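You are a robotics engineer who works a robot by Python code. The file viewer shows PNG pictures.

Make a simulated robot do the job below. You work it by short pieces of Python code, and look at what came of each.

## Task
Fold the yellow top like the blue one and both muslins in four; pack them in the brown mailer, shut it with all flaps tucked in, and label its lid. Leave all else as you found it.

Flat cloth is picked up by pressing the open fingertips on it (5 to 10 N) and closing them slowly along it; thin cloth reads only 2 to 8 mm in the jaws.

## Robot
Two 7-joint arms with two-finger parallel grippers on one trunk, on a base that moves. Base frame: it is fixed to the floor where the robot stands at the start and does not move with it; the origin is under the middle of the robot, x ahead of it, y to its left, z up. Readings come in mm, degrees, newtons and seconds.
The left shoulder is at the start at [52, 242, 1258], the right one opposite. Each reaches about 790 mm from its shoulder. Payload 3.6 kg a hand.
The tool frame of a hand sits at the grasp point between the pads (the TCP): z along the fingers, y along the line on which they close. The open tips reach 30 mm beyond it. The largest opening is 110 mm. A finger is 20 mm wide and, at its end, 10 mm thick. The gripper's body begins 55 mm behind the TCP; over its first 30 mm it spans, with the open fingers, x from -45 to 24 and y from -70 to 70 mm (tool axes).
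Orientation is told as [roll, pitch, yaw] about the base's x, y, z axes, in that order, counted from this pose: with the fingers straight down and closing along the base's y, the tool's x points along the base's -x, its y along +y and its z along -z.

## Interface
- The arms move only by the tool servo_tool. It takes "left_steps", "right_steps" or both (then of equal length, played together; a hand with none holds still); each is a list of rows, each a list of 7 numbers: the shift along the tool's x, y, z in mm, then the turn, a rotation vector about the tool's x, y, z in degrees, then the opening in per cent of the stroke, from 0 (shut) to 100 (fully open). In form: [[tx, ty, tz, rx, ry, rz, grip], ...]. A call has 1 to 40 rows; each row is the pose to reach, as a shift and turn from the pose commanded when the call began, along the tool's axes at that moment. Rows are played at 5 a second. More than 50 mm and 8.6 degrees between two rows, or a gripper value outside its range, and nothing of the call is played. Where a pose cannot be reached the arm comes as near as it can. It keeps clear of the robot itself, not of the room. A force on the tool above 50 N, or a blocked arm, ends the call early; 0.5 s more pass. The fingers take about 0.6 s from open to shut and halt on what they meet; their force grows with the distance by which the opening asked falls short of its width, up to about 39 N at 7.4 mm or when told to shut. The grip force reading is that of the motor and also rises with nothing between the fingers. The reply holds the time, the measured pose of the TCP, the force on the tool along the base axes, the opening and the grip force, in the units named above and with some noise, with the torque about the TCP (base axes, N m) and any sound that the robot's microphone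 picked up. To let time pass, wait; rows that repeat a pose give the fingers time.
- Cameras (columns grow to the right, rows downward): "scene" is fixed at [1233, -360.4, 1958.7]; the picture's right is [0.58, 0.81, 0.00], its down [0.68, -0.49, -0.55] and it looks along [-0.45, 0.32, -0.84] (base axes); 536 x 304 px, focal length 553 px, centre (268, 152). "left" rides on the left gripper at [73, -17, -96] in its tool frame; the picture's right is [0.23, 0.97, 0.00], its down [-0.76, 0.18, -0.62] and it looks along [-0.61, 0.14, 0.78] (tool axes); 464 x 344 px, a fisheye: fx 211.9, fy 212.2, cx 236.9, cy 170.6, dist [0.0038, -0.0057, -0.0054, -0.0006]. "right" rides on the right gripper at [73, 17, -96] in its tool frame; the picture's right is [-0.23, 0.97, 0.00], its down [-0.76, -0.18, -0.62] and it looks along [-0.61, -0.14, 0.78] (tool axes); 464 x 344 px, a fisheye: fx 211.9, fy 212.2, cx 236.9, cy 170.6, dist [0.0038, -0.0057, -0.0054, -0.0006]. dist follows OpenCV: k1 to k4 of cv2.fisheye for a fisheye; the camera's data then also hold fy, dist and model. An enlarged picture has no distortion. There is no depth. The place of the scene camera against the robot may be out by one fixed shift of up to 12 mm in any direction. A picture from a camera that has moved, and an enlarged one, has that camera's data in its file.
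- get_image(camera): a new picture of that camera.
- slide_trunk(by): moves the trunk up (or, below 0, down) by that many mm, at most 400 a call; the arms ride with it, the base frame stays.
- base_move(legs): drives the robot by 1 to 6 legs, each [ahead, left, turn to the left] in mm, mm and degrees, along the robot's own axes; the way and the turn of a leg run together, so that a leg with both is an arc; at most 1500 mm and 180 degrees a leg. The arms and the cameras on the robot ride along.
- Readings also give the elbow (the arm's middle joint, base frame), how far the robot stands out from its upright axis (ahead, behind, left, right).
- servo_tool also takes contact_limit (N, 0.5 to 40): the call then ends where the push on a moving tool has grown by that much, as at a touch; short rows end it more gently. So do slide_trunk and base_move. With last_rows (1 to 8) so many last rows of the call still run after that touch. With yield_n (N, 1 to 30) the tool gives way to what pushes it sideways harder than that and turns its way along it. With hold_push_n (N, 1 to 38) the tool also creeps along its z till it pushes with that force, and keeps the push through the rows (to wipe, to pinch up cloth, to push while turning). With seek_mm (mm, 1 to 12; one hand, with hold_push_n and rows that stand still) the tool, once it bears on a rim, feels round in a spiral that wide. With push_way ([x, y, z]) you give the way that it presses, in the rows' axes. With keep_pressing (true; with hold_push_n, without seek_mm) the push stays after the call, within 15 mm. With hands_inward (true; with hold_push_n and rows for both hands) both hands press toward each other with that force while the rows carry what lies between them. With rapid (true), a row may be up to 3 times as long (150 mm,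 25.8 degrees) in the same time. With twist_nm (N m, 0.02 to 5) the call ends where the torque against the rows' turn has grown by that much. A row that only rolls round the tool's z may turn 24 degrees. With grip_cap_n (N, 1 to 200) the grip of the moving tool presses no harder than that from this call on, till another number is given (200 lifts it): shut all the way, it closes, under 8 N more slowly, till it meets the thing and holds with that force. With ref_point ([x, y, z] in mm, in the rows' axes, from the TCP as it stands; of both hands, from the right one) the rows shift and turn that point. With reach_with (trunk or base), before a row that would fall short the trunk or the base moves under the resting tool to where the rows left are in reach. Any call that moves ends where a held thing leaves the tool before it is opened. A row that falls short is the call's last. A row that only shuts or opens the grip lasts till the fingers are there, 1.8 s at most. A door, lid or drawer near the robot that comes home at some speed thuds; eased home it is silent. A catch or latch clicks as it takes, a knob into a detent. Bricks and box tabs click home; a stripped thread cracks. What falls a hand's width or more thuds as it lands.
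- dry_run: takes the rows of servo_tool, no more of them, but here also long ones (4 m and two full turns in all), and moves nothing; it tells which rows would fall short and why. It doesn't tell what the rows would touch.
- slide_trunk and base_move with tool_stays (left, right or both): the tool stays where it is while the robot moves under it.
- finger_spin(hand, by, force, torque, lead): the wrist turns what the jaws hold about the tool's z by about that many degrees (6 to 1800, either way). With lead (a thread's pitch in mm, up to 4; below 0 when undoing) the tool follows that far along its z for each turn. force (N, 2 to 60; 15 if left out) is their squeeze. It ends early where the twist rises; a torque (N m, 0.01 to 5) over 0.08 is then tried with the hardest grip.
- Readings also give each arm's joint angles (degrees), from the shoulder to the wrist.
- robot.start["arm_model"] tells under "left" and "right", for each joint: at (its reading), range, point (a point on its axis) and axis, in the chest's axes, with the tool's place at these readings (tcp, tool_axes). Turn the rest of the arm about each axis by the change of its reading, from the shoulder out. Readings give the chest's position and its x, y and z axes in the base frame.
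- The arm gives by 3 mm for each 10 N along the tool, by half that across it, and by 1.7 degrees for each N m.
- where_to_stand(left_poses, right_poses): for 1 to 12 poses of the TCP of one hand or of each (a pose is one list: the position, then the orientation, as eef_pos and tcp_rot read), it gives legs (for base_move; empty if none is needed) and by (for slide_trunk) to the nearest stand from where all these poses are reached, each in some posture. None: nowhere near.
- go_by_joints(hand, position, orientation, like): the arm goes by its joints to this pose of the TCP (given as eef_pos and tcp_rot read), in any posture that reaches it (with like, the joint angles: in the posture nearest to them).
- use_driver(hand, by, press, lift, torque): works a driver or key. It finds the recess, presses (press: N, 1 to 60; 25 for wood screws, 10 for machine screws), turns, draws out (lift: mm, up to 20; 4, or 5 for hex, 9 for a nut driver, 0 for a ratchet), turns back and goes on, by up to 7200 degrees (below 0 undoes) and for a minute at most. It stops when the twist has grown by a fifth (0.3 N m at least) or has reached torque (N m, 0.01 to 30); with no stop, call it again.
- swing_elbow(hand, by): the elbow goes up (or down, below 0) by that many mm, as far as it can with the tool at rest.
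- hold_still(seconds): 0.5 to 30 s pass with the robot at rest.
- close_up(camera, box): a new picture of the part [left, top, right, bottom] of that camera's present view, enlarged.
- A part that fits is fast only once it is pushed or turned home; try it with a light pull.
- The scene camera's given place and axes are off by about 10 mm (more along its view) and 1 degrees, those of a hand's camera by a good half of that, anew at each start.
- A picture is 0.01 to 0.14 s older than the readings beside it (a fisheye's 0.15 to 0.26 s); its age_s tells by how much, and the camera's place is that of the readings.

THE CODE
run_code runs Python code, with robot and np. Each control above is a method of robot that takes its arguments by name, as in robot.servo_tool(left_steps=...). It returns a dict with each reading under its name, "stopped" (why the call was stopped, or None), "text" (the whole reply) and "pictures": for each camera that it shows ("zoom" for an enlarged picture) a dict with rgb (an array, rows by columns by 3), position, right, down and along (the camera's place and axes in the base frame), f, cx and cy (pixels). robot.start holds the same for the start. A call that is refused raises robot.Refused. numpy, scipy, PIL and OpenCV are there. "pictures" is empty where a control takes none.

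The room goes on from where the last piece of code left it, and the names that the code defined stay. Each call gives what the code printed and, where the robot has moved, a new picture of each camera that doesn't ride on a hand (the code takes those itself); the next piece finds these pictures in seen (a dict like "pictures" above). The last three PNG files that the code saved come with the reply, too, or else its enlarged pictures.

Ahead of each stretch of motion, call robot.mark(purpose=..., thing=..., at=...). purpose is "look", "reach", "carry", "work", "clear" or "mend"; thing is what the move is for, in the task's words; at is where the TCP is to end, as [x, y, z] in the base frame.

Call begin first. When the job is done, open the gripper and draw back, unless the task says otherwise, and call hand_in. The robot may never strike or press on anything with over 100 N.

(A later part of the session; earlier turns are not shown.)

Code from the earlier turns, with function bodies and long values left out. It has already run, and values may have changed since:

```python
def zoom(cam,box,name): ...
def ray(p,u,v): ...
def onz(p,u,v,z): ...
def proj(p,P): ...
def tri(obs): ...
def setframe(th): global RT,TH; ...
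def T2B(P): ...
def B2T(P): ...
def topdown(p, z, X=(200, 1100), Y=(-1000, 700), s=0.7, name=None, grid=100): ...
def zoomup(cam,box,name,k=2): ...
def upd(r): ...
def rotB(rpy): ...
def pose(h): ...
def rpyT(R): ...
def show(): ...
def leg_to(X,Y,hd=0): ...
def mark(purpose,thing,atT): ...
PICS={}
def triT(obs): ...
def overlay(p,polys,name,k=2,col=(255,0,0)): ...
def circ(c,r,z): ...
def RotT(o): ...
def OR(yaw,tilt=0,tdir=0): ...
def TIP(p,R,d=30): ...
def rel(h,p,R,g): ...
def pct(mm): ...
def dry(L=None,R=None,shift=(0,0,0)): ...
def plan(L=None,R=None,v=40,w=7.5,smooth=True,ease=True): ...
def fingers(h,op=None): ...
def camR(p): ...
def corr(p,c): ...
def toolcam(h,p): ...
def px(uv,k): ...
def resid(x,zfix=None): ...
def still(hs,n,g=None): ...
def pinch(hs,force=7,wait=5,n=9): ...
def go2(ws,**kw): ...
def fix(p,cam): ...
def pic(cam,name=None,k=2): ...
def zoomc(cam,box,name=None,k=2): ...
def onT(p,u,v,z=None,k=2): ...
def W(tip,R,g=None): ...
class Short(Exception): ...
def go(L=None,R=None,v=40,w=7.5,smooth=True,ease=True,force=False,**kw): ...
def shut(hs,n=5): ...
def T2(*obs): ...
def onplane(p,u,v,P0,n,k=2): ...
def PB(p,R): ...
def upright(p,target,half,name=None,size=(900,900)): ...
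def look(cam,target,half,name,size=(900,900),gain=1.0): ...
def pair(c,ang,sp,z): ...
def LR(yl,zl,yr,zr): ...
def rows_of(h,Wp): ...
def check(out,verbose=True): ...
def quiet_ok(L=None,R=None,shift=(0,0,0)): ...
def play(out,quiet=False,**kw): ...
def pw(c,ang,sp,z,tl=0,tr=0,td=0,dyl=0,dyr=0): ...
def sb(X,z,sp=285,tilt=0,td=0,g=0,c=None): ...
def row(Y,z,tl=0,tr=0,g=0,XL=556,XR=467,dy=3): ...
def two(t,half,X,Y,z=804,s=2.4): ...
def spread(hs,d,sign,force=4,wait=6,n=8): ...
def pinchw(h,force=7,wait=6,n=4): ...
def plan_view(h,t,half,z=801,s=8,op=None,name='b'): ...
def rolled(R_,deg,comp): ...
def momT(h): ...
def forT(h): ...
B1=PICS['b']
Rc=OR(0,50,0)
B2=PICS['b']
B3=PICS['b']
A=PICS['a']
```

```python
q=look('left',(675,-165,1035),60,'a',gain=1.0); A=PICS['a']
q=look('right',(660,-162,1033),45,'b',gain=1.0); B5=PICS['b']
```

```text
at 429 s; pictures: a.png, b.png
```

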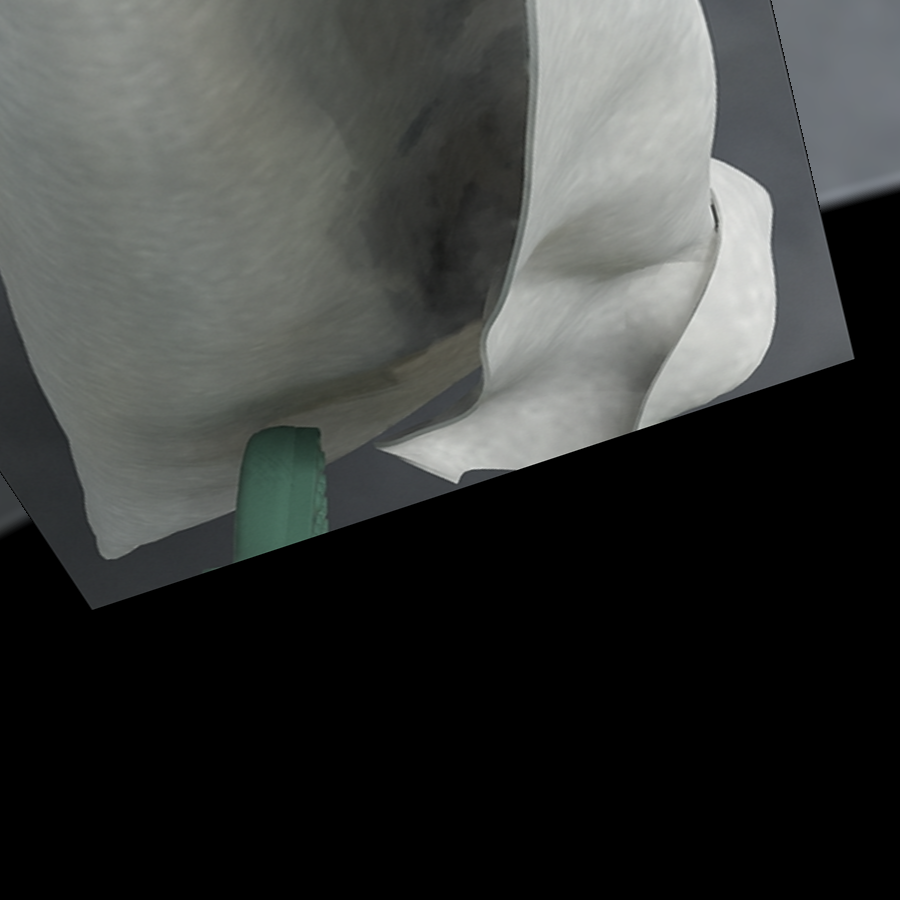

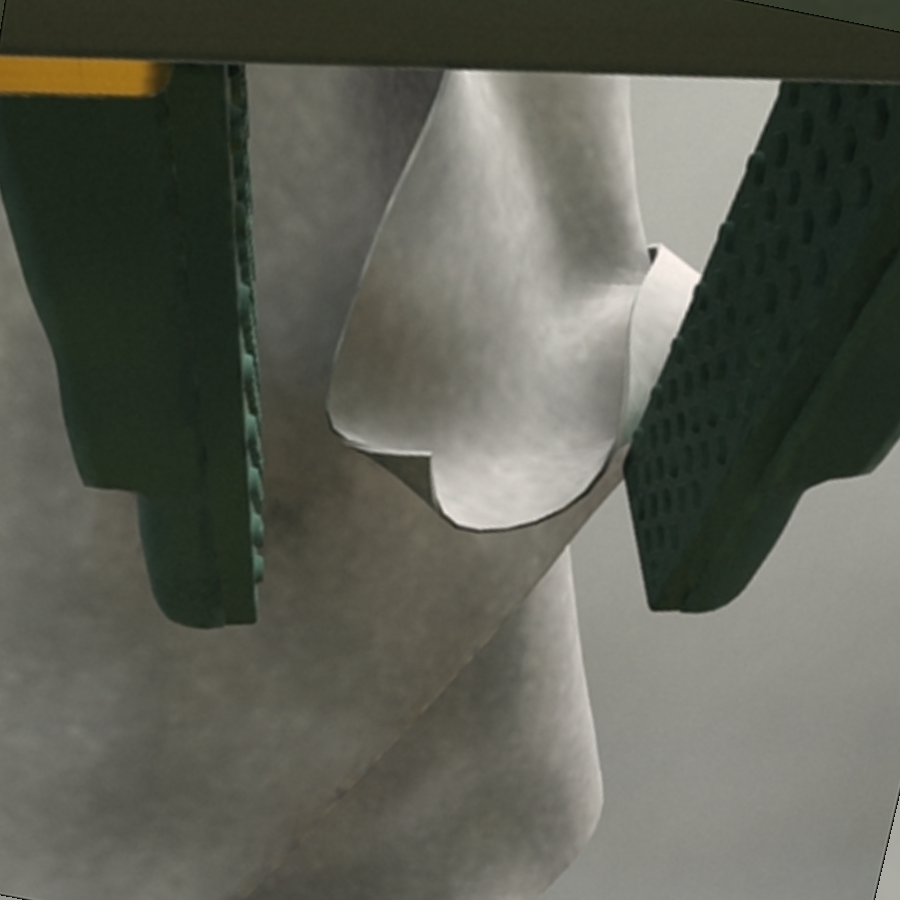

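```python
go(R=[W([673,-175,1022],Rc,pct(66))],v=4)
q=look('left',(675,-165,1035),60,'a',gain=1.0); A=PICS['a']
q=look('right',(660,-165,1033),50,'b',gain=1.0); B5=PICS['b']
```

```text
left [ 715.  -149.6 1316.1] [ -2.1 -19.8   5.7] F [ 0.  -0.4 -0.1] open 1.7 gf 15.9
right [ 649.6 -175.  1041.8] [  0.1 -50.2   0. ] F [-1.3  0.5  0. ] open 65.8 gf 0.0
base [ 140. -157.] 0.0 chest [ 172. -160. 1262.] stop None t 429.9
at 432 s; pictures: scene, a.png, b.png
```

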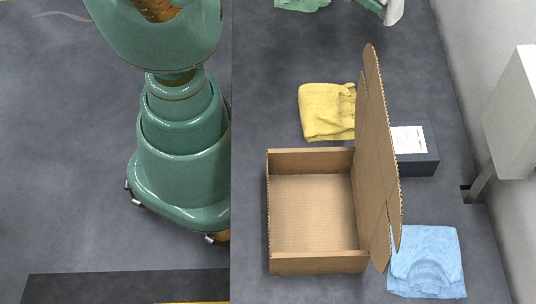

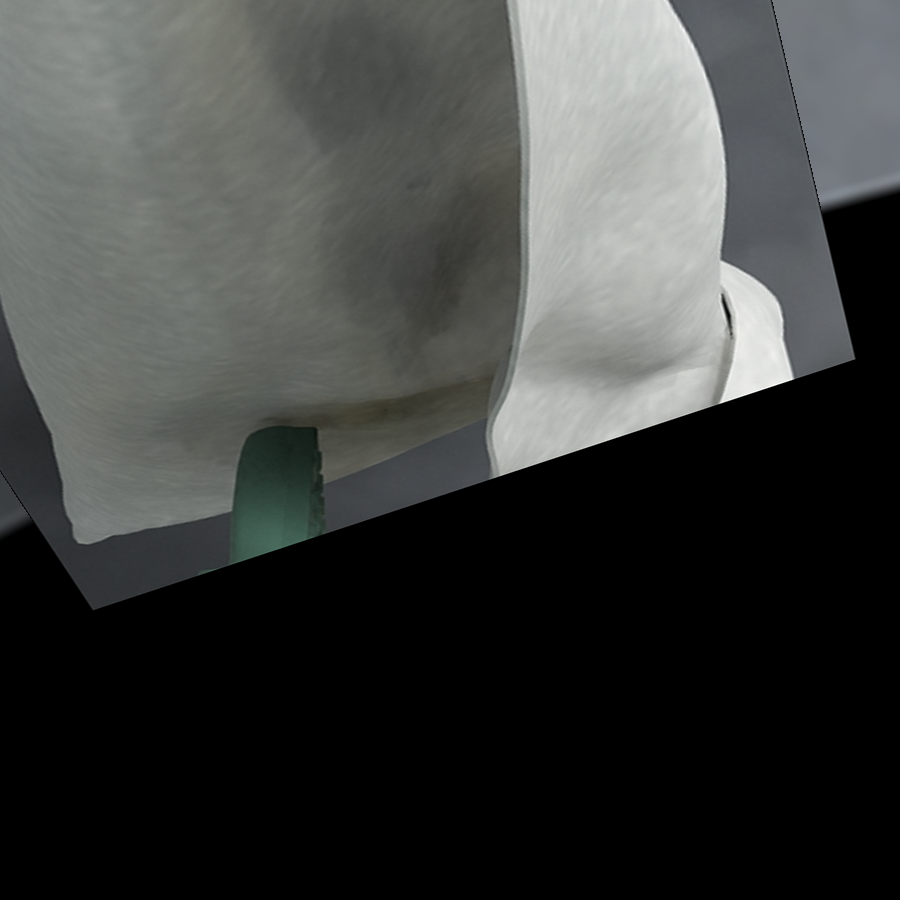

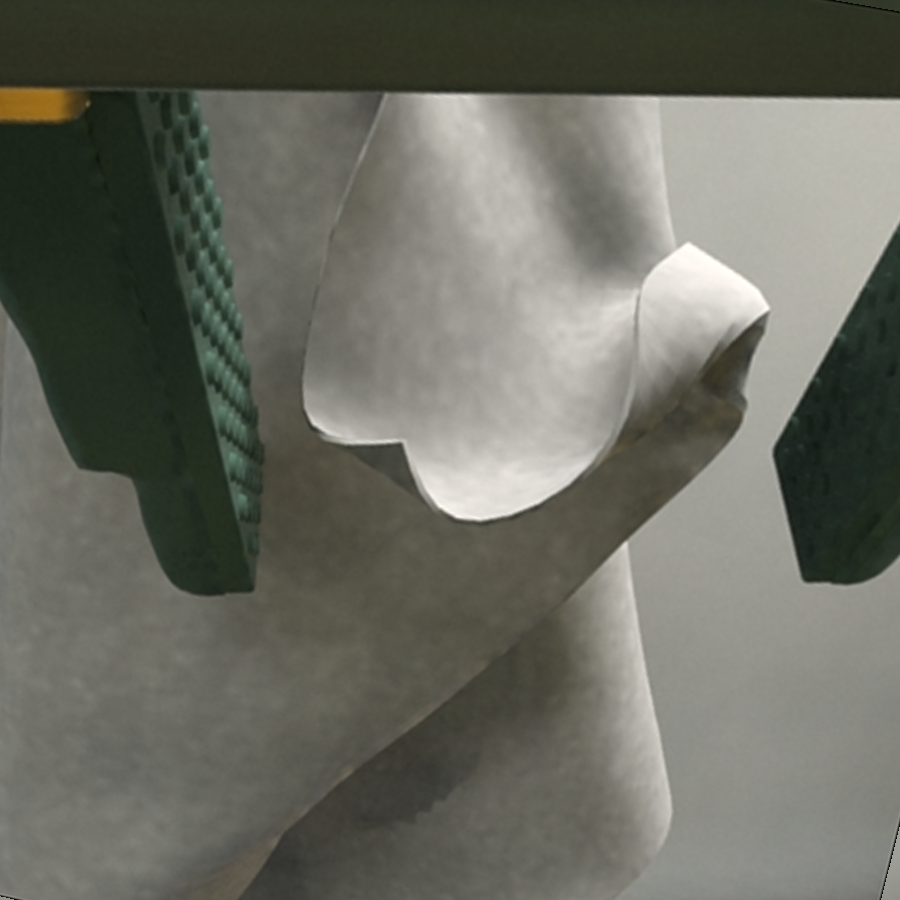

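```python
go(R=[W([672,-167,1022],Rc,0)],v=1.4,ease=False)
upd(robot.servo_tool(**still(['right'],2,0))); show()
q=look('left',(675,-165,1035),60,'a',gain=1.0)
q=look('right',(660,-165,1033),60,'b',gain=1.2)
```

```text
left [ 714.9 -149.6 1316.2] [ -2.  -19.8   5.7] F [ 0.1 -0.4 -0.3] open 1.7 gf 15.3
right [ 649.2 -167.3 1041.3] [ -0.1 -50.    0.1] F [-1.   1.1 -0.6] open 2.5 gf 17.5
base [ 140. -157.] 0.0 chest [ 171. -160. 1262.] stop None t 433.2
left [ 714.9 -149.7 1316.1] [ -2.  -19.8   5.7] F [ 0.  -0.2  0. ] open 1.7 gf 15.7
right [ 649.3 -167.4 1041.2] [ -0.  -50.    0.1] F [-1.   0.8 -0.6] open 2.5 gf 17.4
base [ 140. -157.] 0.0 chest [ 172. -160. 1262.] stop None t 433.8
at 434 s; pictures: scene, a.png, b.png
```

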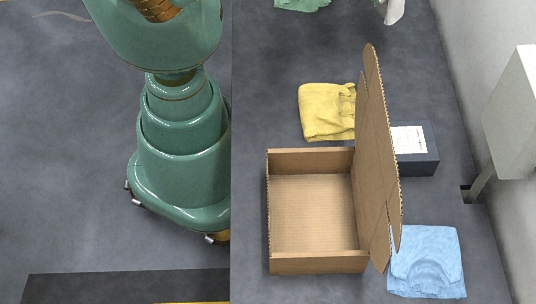

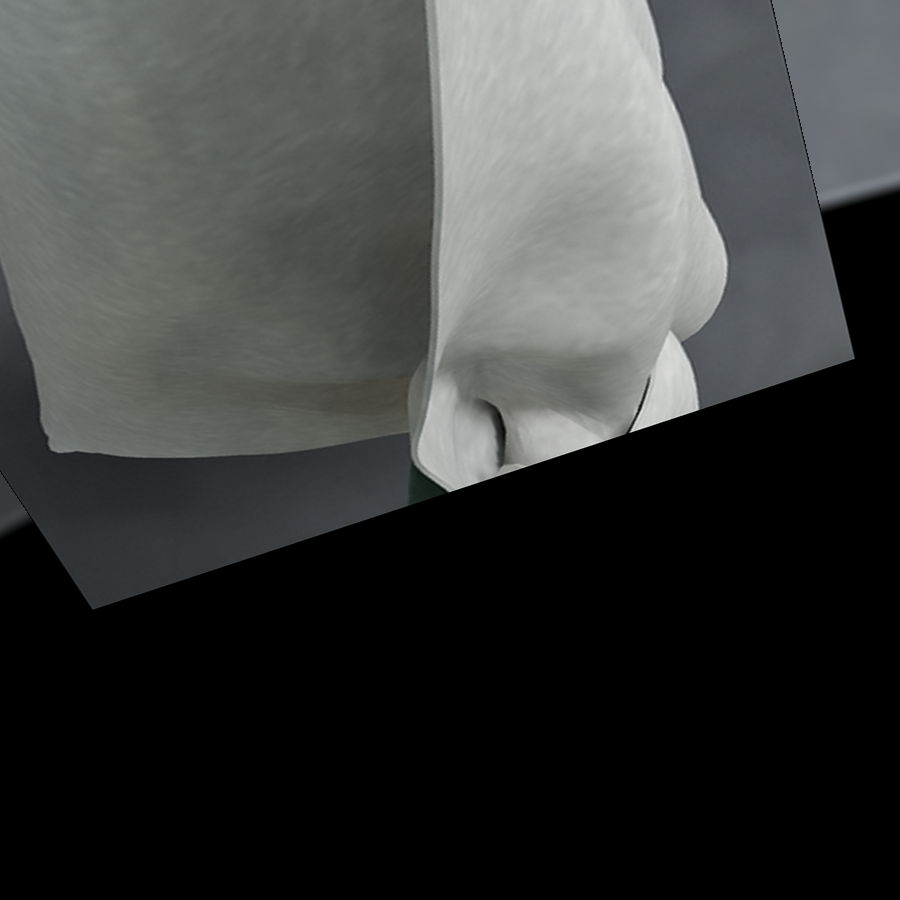

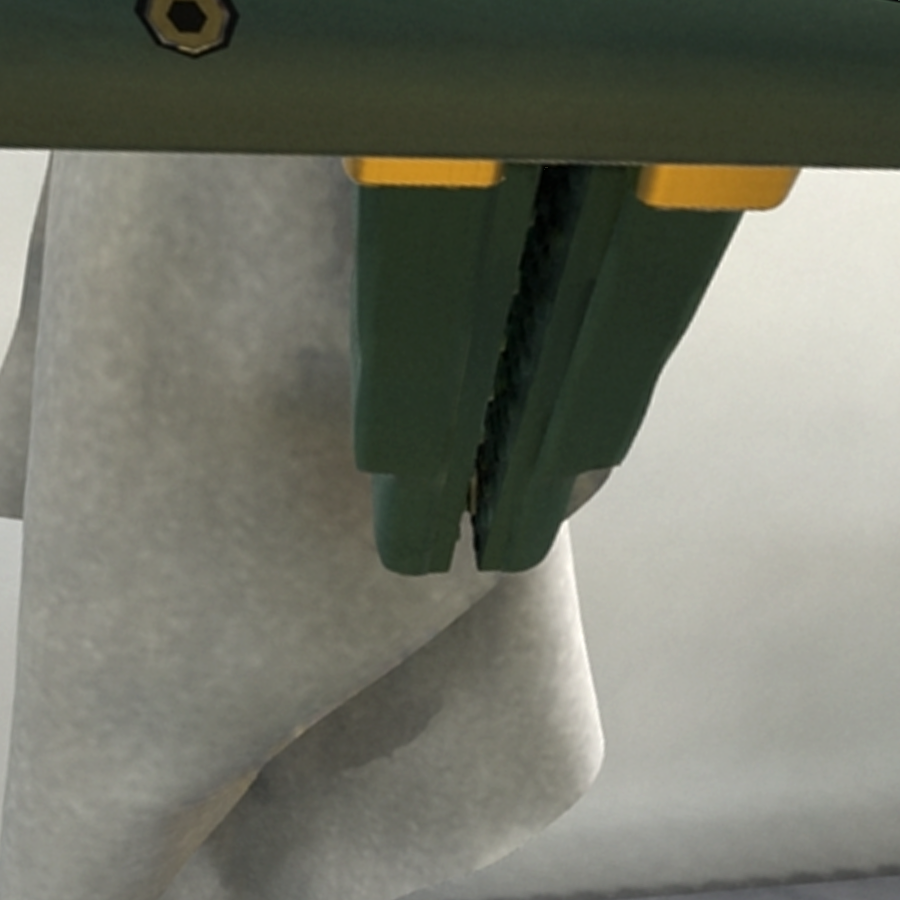

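```python
L=[W([718,-170,1250],OR(5,16,0),0),W([705,-210,1185],OR(8,10,-30),0),W([690,-235,1140],OR(8,8,-55),0)]
Rw=[W([590,-180,1060],OR(0,35,0),0),W([490,-210,1120],OR(0,12,0),0),W([440,-232,1145],OR(0),0)]
out=plan(L,Rw,v=25); print([int(np.linalg.norm((l[0]+l[1][:,2]*30)-(r[0]+r[1][:,2]*30))) for l,r in zip(out['left'],out['right'])])
mark('work','white muslin: spread it',[555,-235,1170])
go(L=L,R=Rw,v=25)
go(L=[W([712,-235,1140],OR(8,9,-50),0)],R=[W([405,-232,1145],OR(0),0)],v=4,ease=False,contact_limit=1.5)
C=zoomc('scene',[240,0,440,113],'c')
pl=pic('left','l')
```

```text
[265, 252, 241, 231, 224, 218, 216, 217, 223, 232, 243, 250]
left [ 687.  -231.8 1169.8] [-7.1 -3.7  8.2] F [ 0.3 -0.5  0.2] open 1.7 gf 15.9
right [ 440.5 -230.  1175.7] [-0.2  0.   0.2] F [ 0.3 -0.1  0.4] open 2.5 gf 16.9
base [ 140. -157.] 0.0 chest [ 172. -160. 1262.] stop None t 436.7
!! ["stopped in row 9 (left hand): the force on the tool changed by as much as was asked; the commanded pose now lies on the row's line, as far along as the tool got"]
left [ 705.5 -231.2 1169.6] [-7.6 -4.7  8.2] F [-0.4 -0.5  0. ] open 1.7 gf 16.0
right [ 411.5 -232.2 1175.4] [-0.3  0.1 -0.3] F [ 0.2 -0.1 -0.1] open 2.5 gf 17.7
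base [ 140. -157.] 0.0 chest [ 171. -160. 1262.] stop stopped in row 9 (left hand): the force on the tool changed by as much as was asked; the commanded pose now lies on the row's line, as far along as the tool got t 439.4
at 441 s; pictures: scene, c.png, l.png
```

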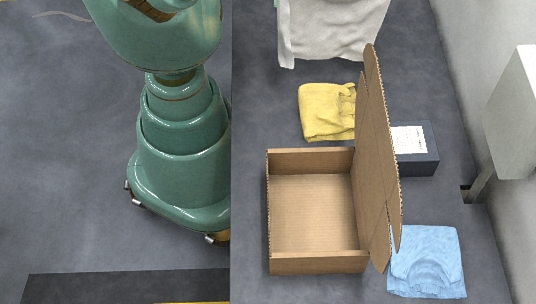

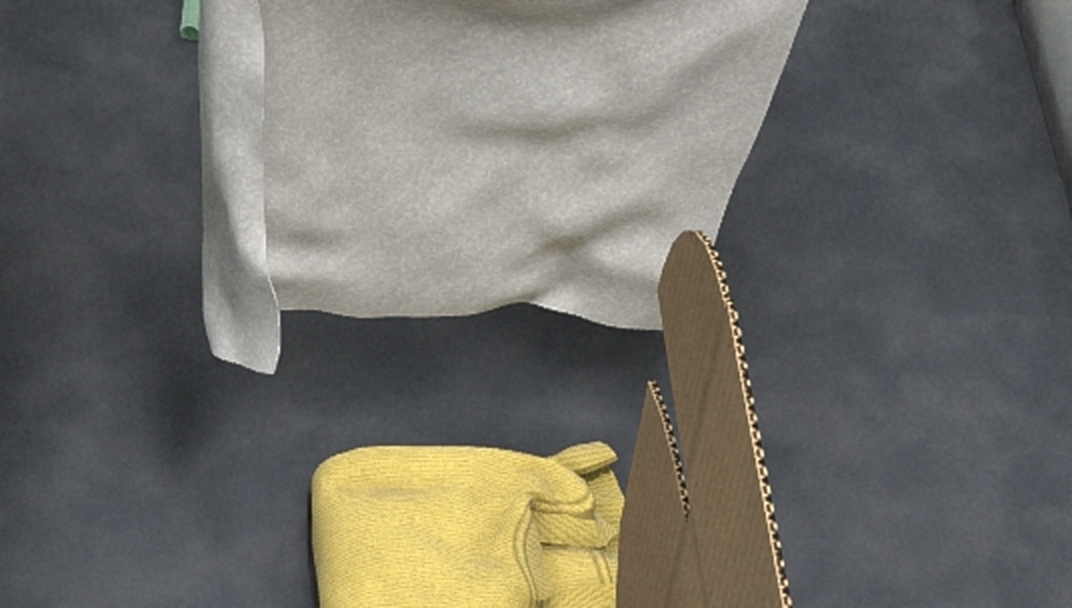

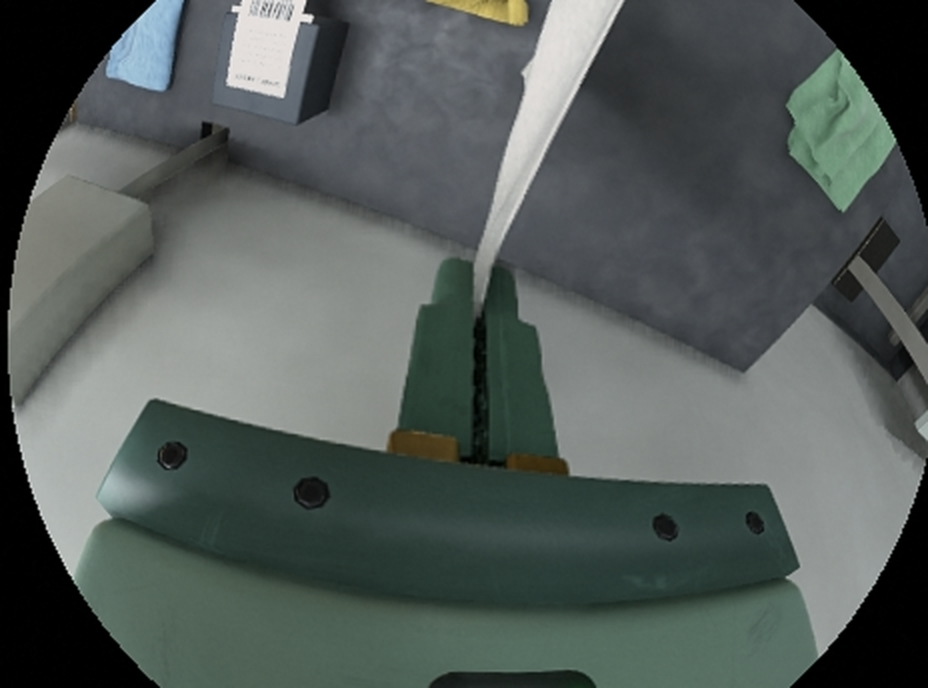

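```python
for nm,(u,v) in(('near fold',(212,353)),('near corner',(273,374)),('bottom l',(285,310)),('bottom m',(440,316)),('bottom r',(660,329)),('far edge',(716,240)),('far top',(806,0)),('near top',(200,0)),('near edge top',(265,30))):
    print(nm,[onplane(C,u,v,[0,Y,0],[0,1,0],2) for Y in(-215,-235,-270)])
q=look('right',(450,-240,1000),120,'b',gain=1.2)
pr=pic('right','r')
```

```text
near fold [array([ 434.7, -215. ,  833.3]), array([ 433.9, -235. ,  855.6]), array([ 432.4, -270. ,  894.6])]
near corner [array([ 465.7, -215. ,  816.9]), array([ 464.3, -235. ,  839.5]), array([ 461.7, -270. ,  879.1])]
bottom l [array([ 470.2, -215. ,  863.7]), array([ 468.7, -235. ,  885.4]), array([ 466. , -270. ,  923.4])]
bottom m [array([ 546.9, -215. ,  857.7]), array([ 543.8, -235. ,  879.6]), array([ 538.5, -270. ,  917.7])]
bottom r [array([ 657.2, -215. ,  845.9]), array([ 651.9, -235. ,  868. ]), array([ 642.7, -270. ,  906.5])]
far edge [array([ 675.4, -215. ,  908. ]), array([ 669.8, -235. ,  928.8]), array([ 659.9, -270. ,  965.2])]
far top [array([ 691.8, -215. , 1056. ]), array([ 685.9, -235. , 1073.8]), array([ 675.4, -270. , 1105.1])]
near top [array([ 426.6, -215. , 1061. ]), array([ 425.9, -235. , 1078.7]), array([ 424.7, -270. , 1109.8])]
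near edge top [array([ 455.4, -215. , 1043.4]), array([ 454.2, -235. , 1061.5]), array([ 452. , -270. , 1093.2])]
at 441 s; pictures: b.png, r.png
```

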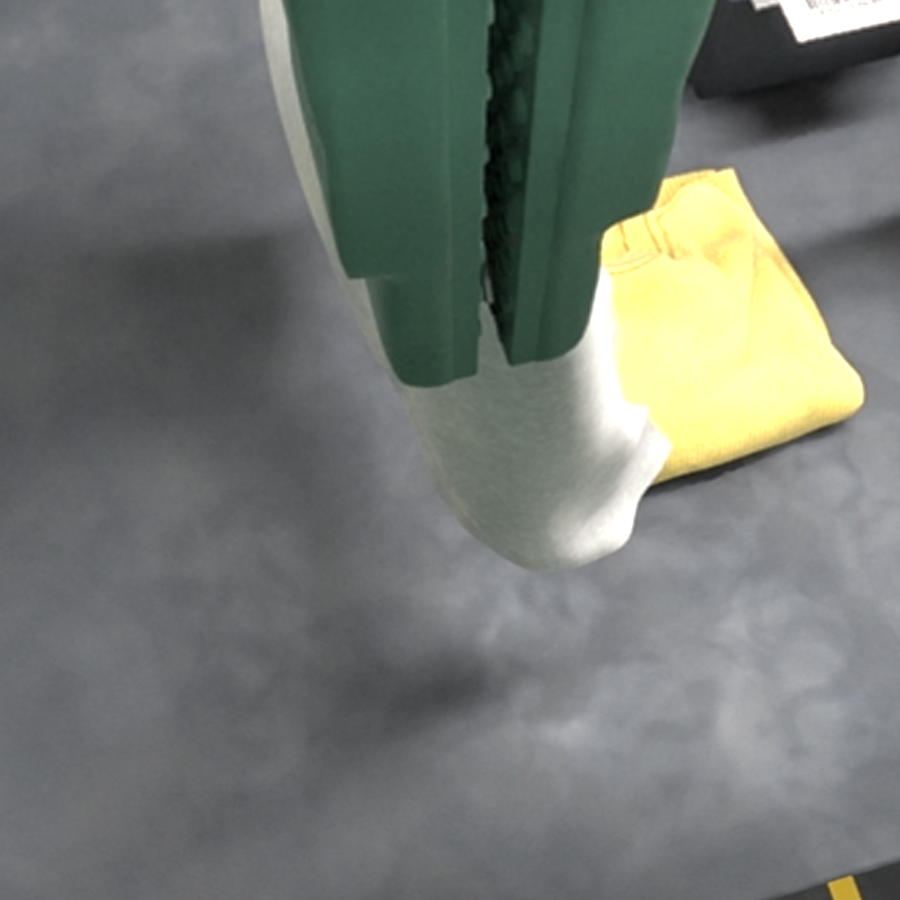

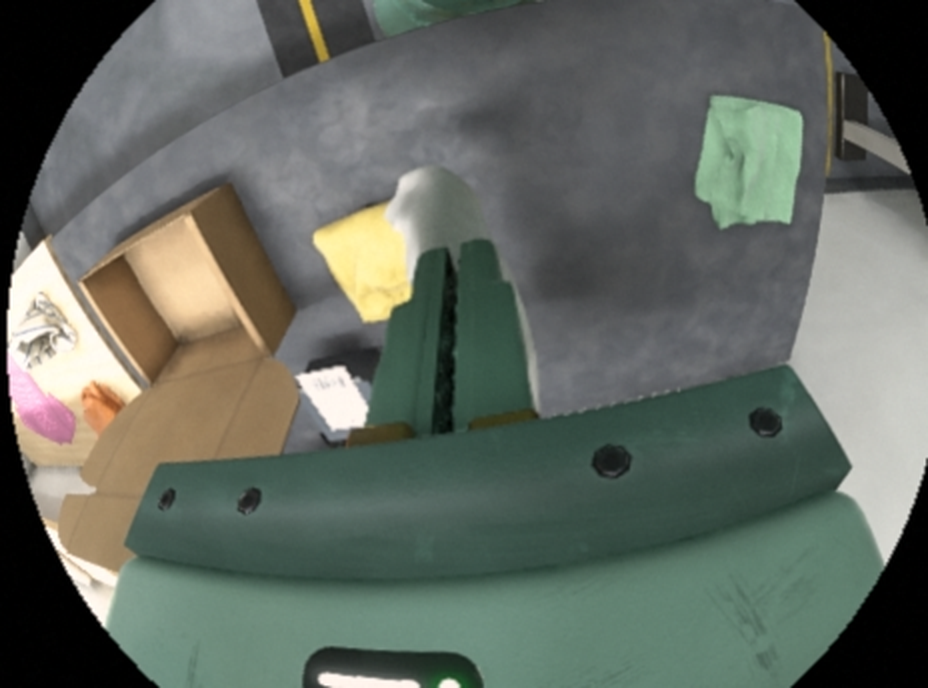

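```python
mark('work','white muslin: spread it',[420,-232,1175])
go(L=[W([706,-235,1140],OR(8,9,-50),0)],R=[W([418,-228,1145],OR(-75,18,180),0)],w=6)
C=zoomc('scene',[240,0,440,113],'c')
pr=pic('right','r')
```

```text
left [ 702.6 -231.7 1169.4] [-7.6 -4.7  8.2] F [ 0.1 -0.7 -0.2] open 1.7 gf 15.4
right [ 427.5 -228.2 1173.4] [-17.5   4.9 -75.7] F [ 0.5 -0.4  0.4] open 2.5 gf 17.4
base [ 140. -157.] 0.0 chest [ 171. -160. 1262.] stop None t 444.6
at 445 s; pictures: scene, c.png, r.png
```

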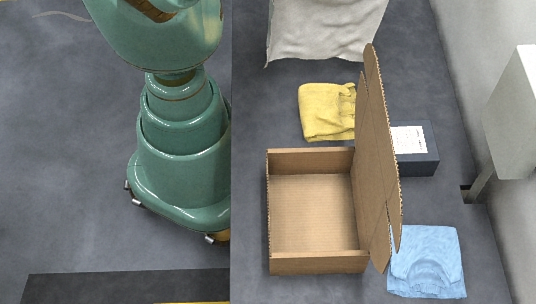

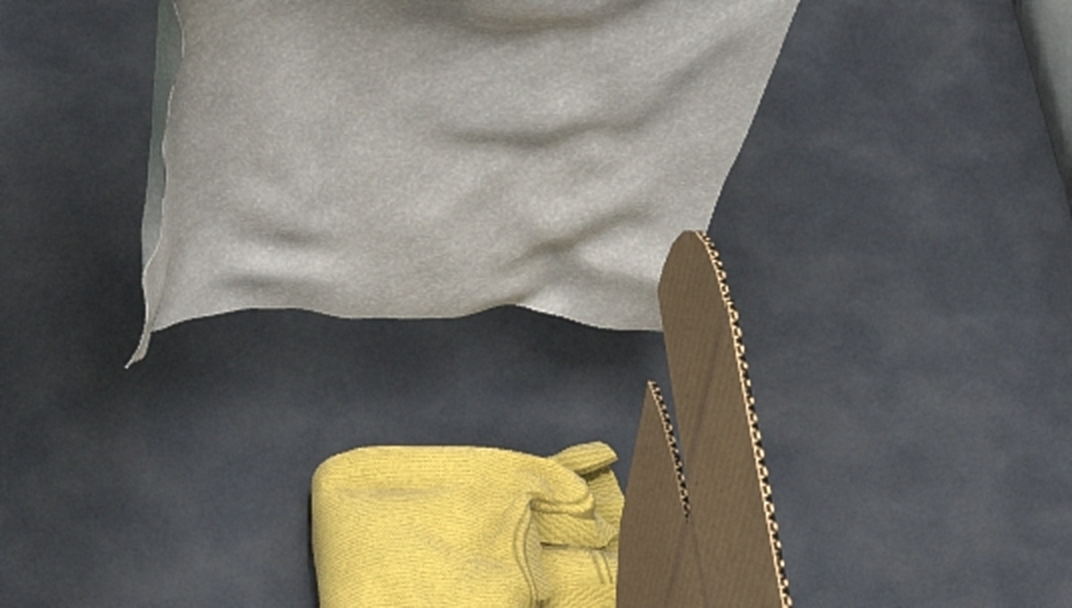

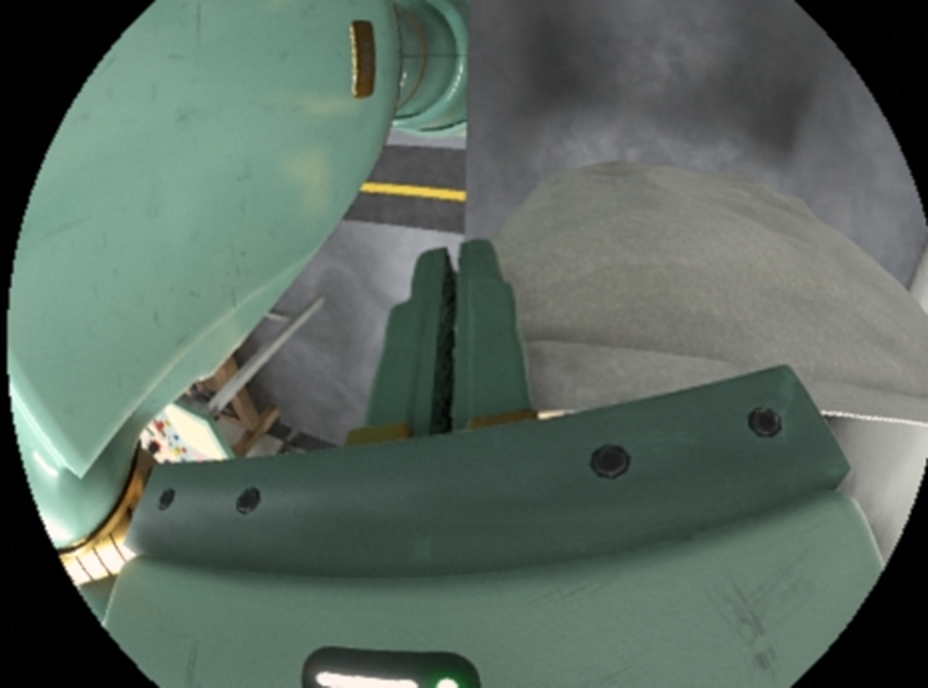

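```python
def rw(Y,z,XL=706,XR=418,yr=-115,tr=15,tl=9,tdl=-40,g=0,dy=4,yl=8):
    return W([XL,Y,z-2.5],OR(yl,tl,tdl),g),W([XR,Y+dy,z+2.5],OR(yr,tr,180),g)
ws=[rw(-248,1125,yr=-115,tl=11,tdl=-50),rw(-228,1087,tl=10),rw(-180,1045,tl=10,tdl=-20),rw(-125,1000,tl=12,tdl=0),rw(-78,958,tl=14,tdl=0)]
mark('work','white muslin: first fold',[560,-78,990])
go2(ws,v=[14,16,22,22,20],w=6)
C=zoomc('scene',[240,0,440,113],'c')
im=topdown(C,803,X=(320,760),Y=(-320,-20),s=2.2,name='b',grid=20)
pr=pic('right','r')
```

```text
left [698.2 -77.5 984.9] [ -2.2 -13.8   8.2] F [-2.4 -0.8  0.3] open 1.7 gf 15.3
right [426.3 -73.9 989.7] [ -13.7   -6.2 -114.3] F [ 3.4 -0.1  0.3] open 2.5 gf 17.6
base [ 140. -157.] 0.0 chest [ 171. -160. 1262.] stop None t 449.4
at 450 s; pictures: scene, c.png, b.png, r.png
```

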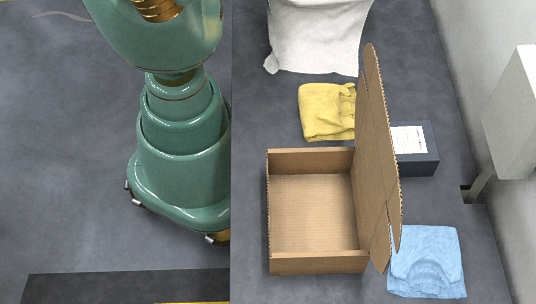

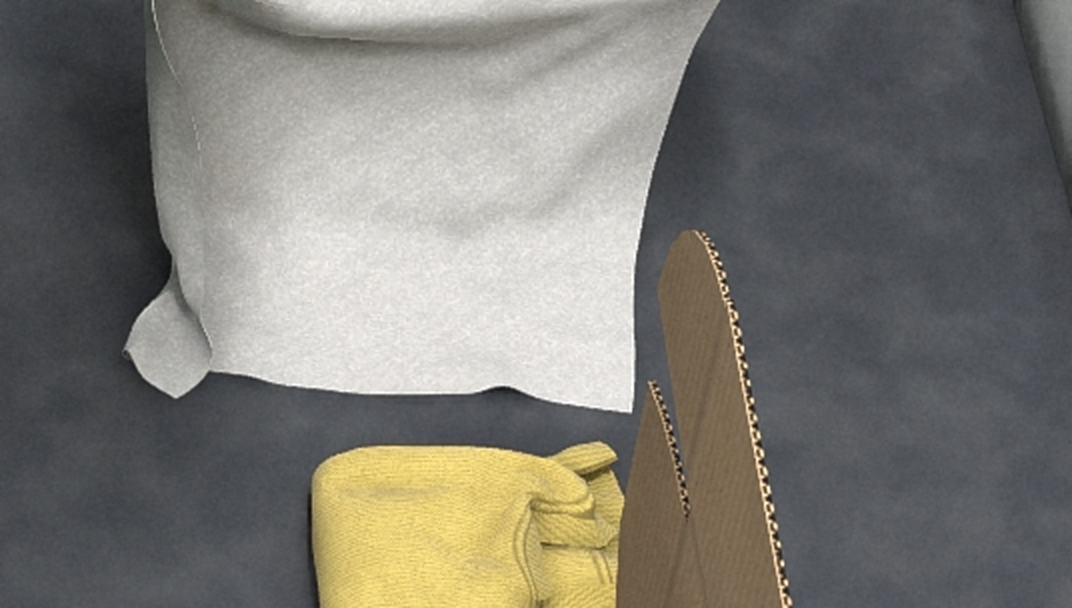

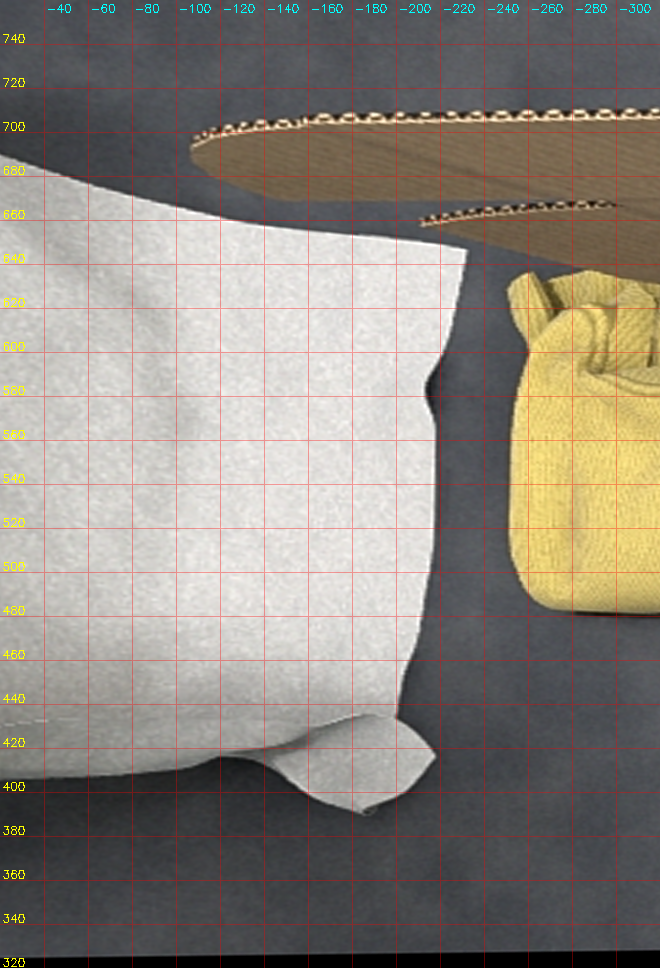

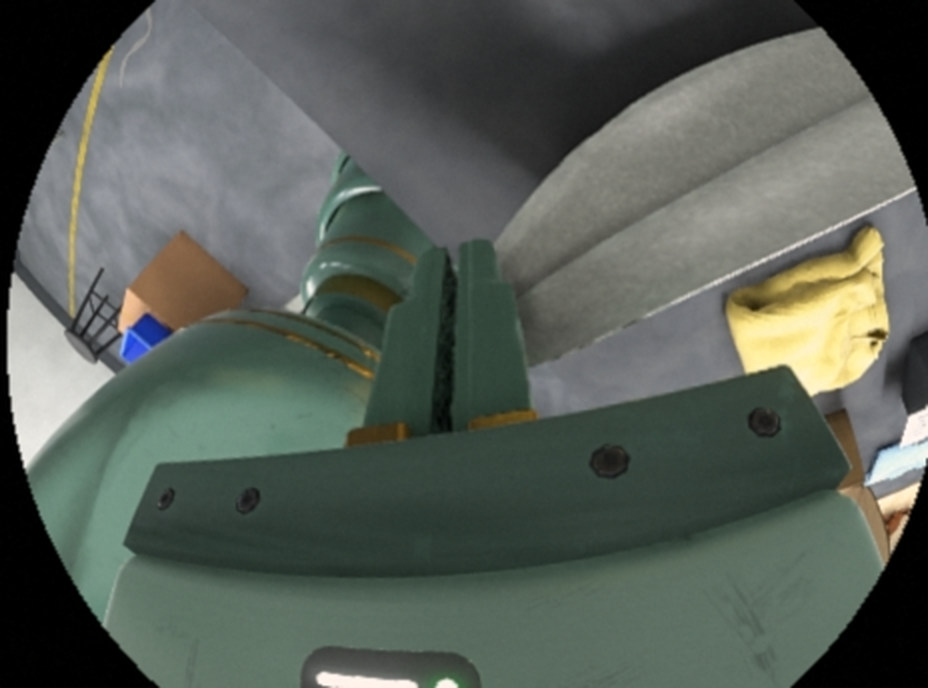

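```python
def rw(Y,z,d=42,XL=704,XR=424,yr=-110,tr=15,tl=9,tdl=-40,g=0,dy=4,yl=8):
    return W([XL,Y,z-2.5],OR(yl,tl,tdl),g),W([XR,Y+dy,z+2.5-d],OR(yr,tr,180),g)
ws=[rw(-120,1020,d=20,tl=12,tdl=0),rw(-190,1090,d=38,tl=10,tdl=-20),rw(-235,1140,tl=10,tdl=-50)]
mark('mend','white muslin: hang it square and lay it again',[560,-235,1150])
go2(ws,v=[26,26,16],w=6)
C=zoomc('scene',[240,0,440,113],'c')
```

```text
left [ 701.6 -232.2 1166.6] [-8.4 -5.5  8.6] F [-0.6 -0.3 -0.4] open 1.7 gf 15.8
right [ 431.3 -230.3 1129.5] [ -13.8   -5.1 -109.4] F [0.9 0.1 0.6] open 2.5 gf 17.5
base [ 140. -157.] 0.0 chest [ 171. -160. 1262.] stop None t 452.3
at 453 s; pictures: scene, c.png
```

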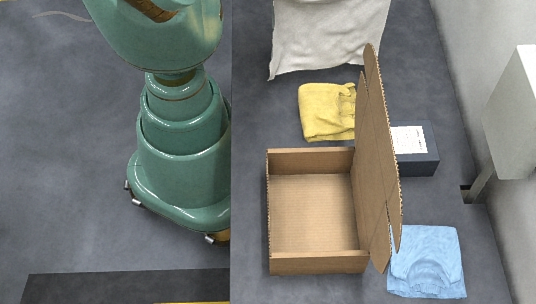

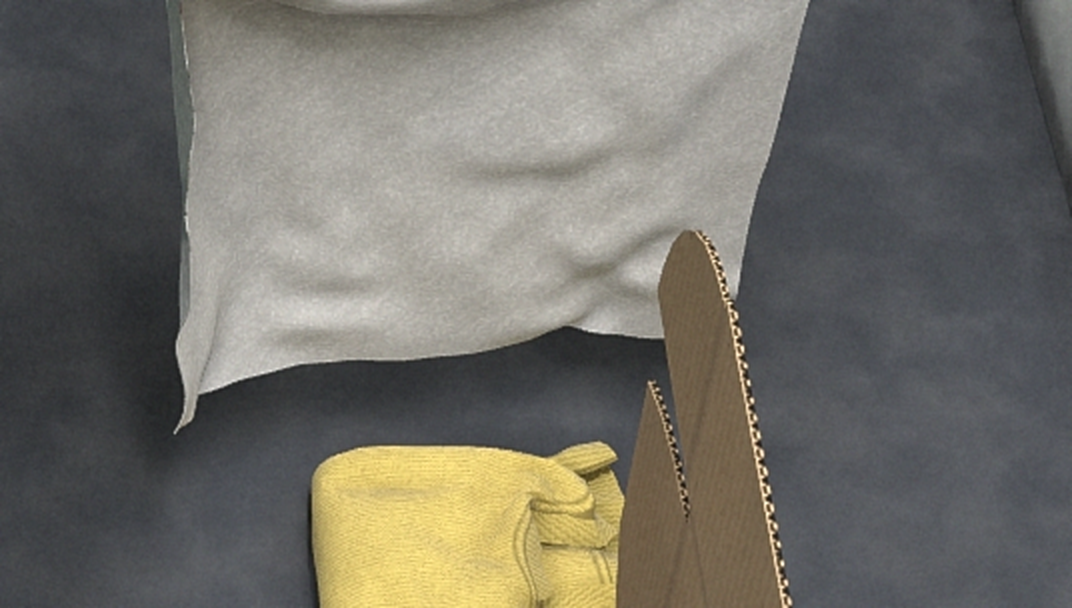

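```python
for nm,(u,v) in(('corner',(177,433)),('hinge',(198,394)),('bottom m',(400,359)),('bottom r',(660,338))):
    print(nm,[onplane(C,u,v,[0,Y,0],[0,1,0],2) for Y in(-215,-235,-260,-280)])
q=look('right',(430,-240,850),130,'b',gain=1.2)
q=look('left',(600,-235,880),160,'a',gain=1.0)
```

```text
corner [array([ 417.4, -215. ,  772.4]), array([ 416.9, -235. ,  795.9]), array([ 416.3, -260. ,  825.3]), array([ 415.8, -280. ,  848.8])]
hinge [array([ 428. , -215. ,  802.5]), array([ 427.3, -235. ,  825.5]), array([ 426.4, -260. ,  854.1]), array([ 425.7, -280. ,  877. ])]
bottom m [array([ 529.2, -215. ,  826.7]), array([ 526.5, -235. ,  849.1]), array([ 523.1, -260. ,  877.2]), array([ 520.4, -280. ,  899.6])]
bottom r [array([ 658.1, -215. ,  839.3]), array([ 652.8, -235. ,  861.5]), array([ 646.2, -260. ,  889.2]), array([ 640.9, -280. ,  911.4])]
at 454 s; pictures: b.png, a.png
```

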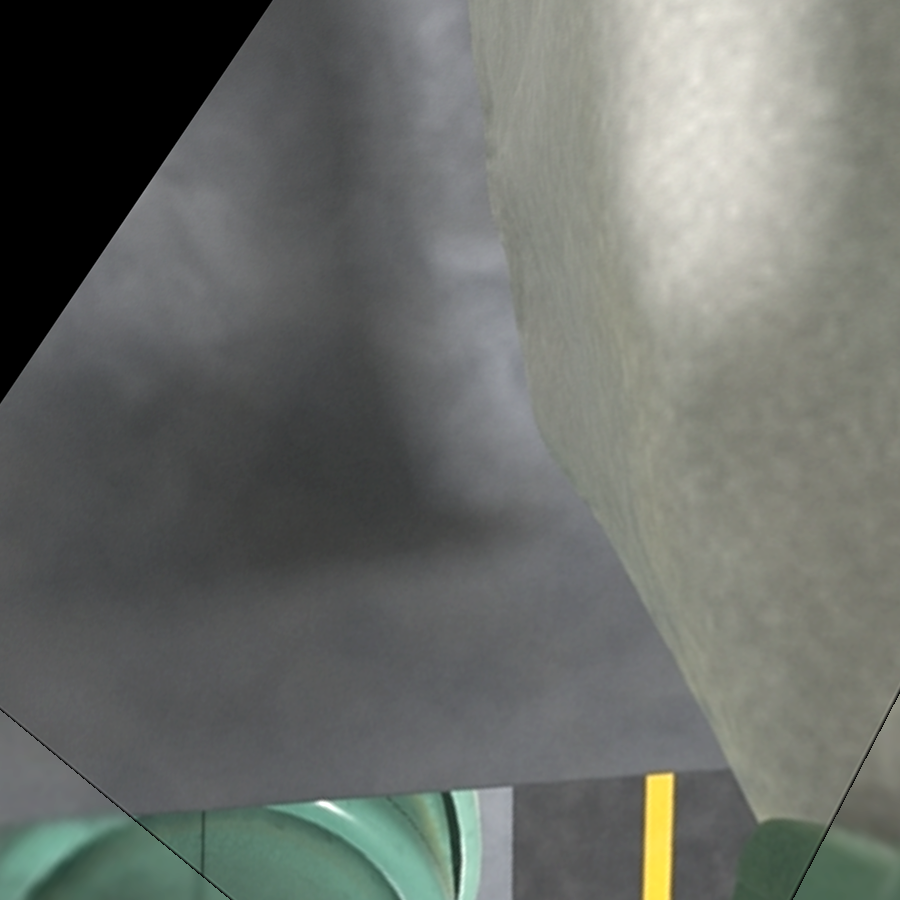

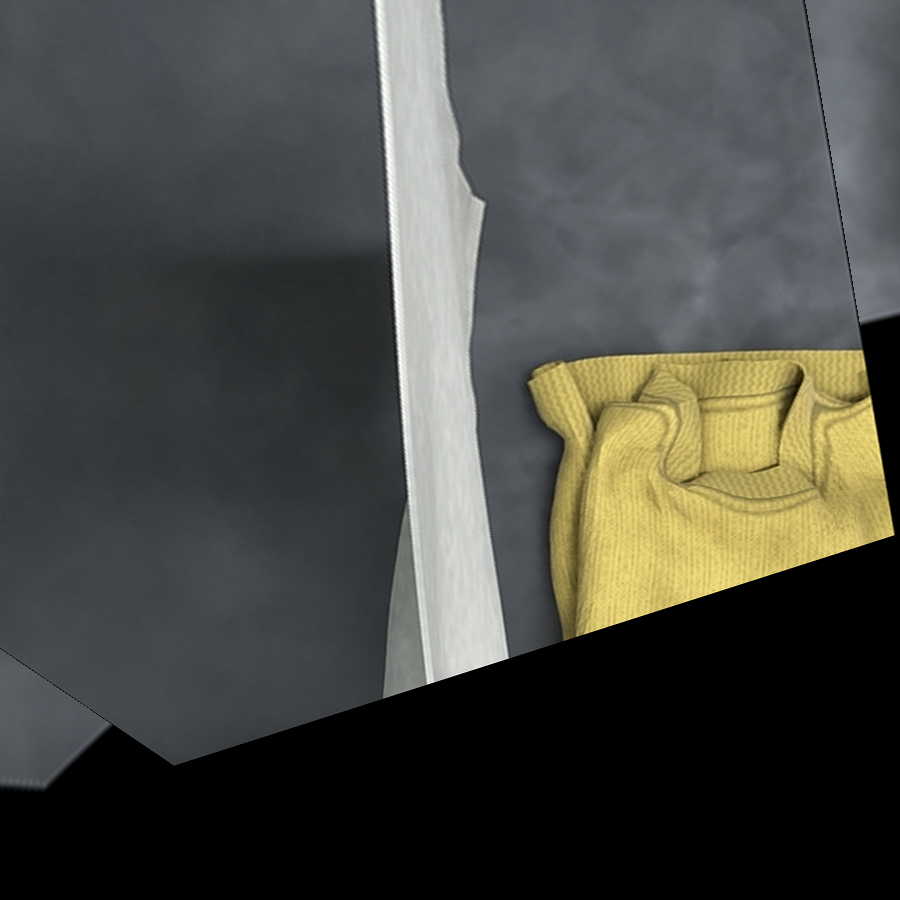

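```python
def rd(dx,Y,z,d=36,**k): return rw(Y,z,d=d,XL=704+dx,XR=425+dx,**k)
ws=[rd(-42,-245,1130,tl=10,tdl=-60),rd(-32,-242,1100,tl=10,tdl=-60),rd(15,-218,1080,tl=14,tdl=-25),rd(25,-178,1048,tl=17,tdl=-5),rd(20,-130,1005,tl=17,tdl=0)]
mark('work','white muslin: first fold',[585,-130,1020])
go2(ws,v=[14,12,14,18,20],w=6)
C=zoomc('scene',[240,0,440,113],'c')
im=topdown(C,803,X=(320,760),Y=(-320,-20),s=2.2,name='b',grid=20)
```

```text
left [ 715.2 -129.6 1030.6] [ -2.5 -16.7   8.1] F [-0.2 -0.5  0. ] open 1.7 gf 15.3
right [ 451.4 -126.3 1000.7] [ -14.4   -5.3 -109.3] F [0.4 0.3 0.6] open 2.5 gf 17.7
base [ 140. -157.] 0.0 chest [ 171. -160. 1261.] stop None t 457.8
at 459 s; pictures: scene, c.png, b.png
```

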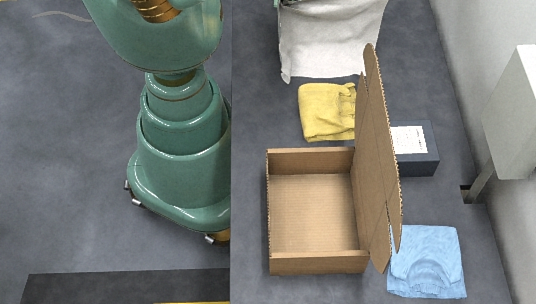

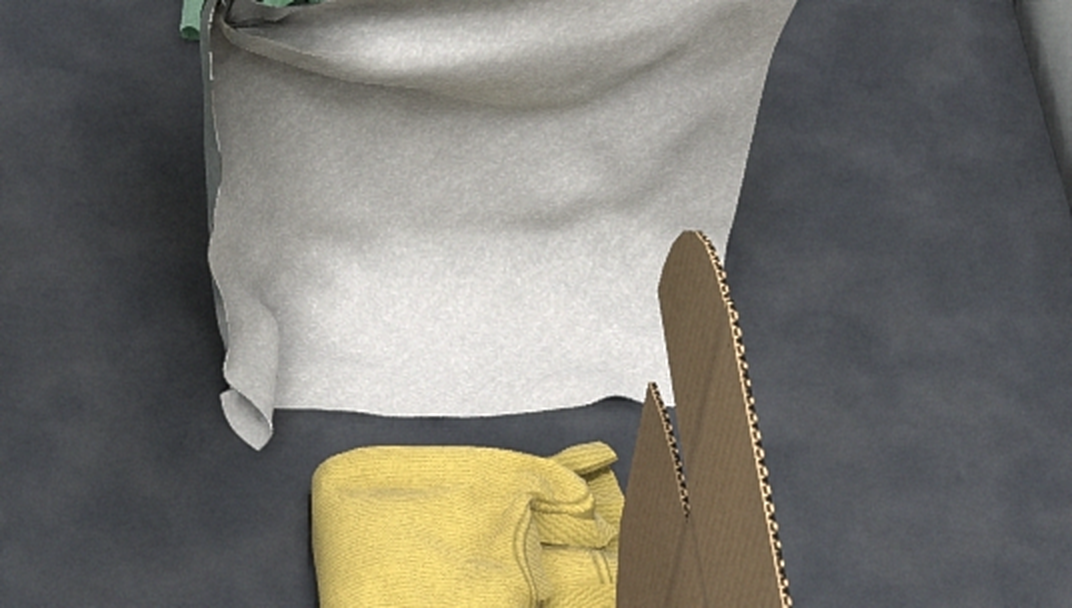

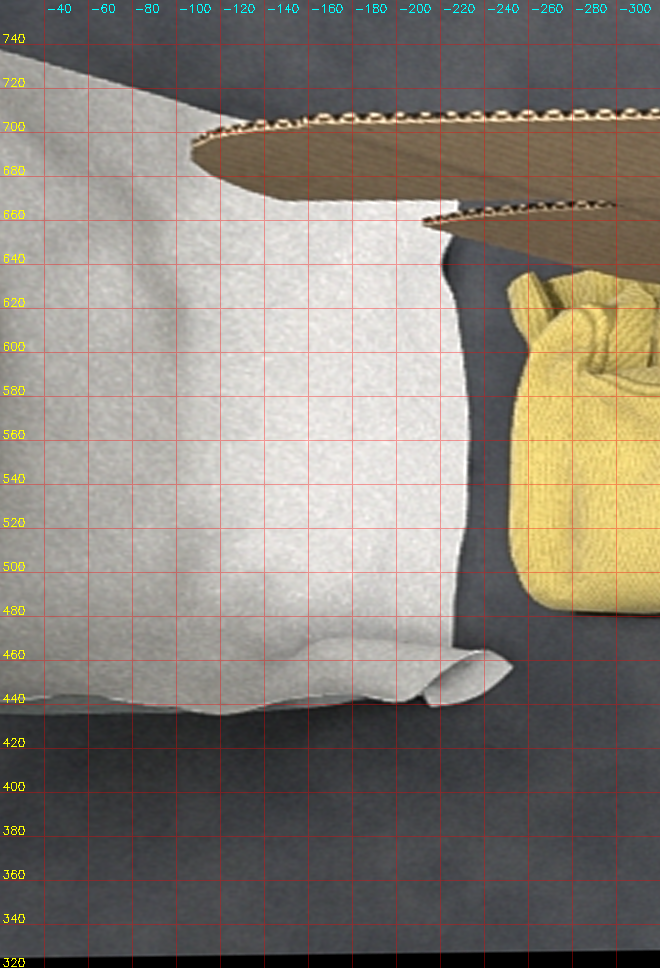

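```python
L=[W([722,-75,950],OR(8,17,0),0),W([720,-10,885],OR(8,17,0),0),W([718,45,830],OR(8,17,0),0),W([718,52,812],OR(8,17,0),0)]
Rw=[W([444,-75,920],OR(-105,12,170),0),W([443,-25,865],OR(-100,10,150),0),W([442,10,825],OR(-95,10,130),0),W([442,14,815],OR(-95,10,130),0)]
mark('mend','white muslin: lay it out flat',[580,30,845])
go(L=L,R=Rw,v=[22,22,18,10])
C=zoomc('scene',[240,0,440,113],'c')
pr=pic('right','r'); pl=pic('left','l')
```

```text
left [708.9  52.2 841.7] [ -2.6 -16.8   8.7] F [-0.2 -0.4  0.3] open 1.7 gf 15.2
right [446.2  10.6 843.9] [ -7.    7.2 -95.4] F [-0.2  0.3  0.7] open 2.5 gf 17.4
base [ 140. -157.] 0.0 chest [ 171. -160. 1261.] stop None t 462.0
at 462 s; pictures: scene, c.png, r.png, l.png
```

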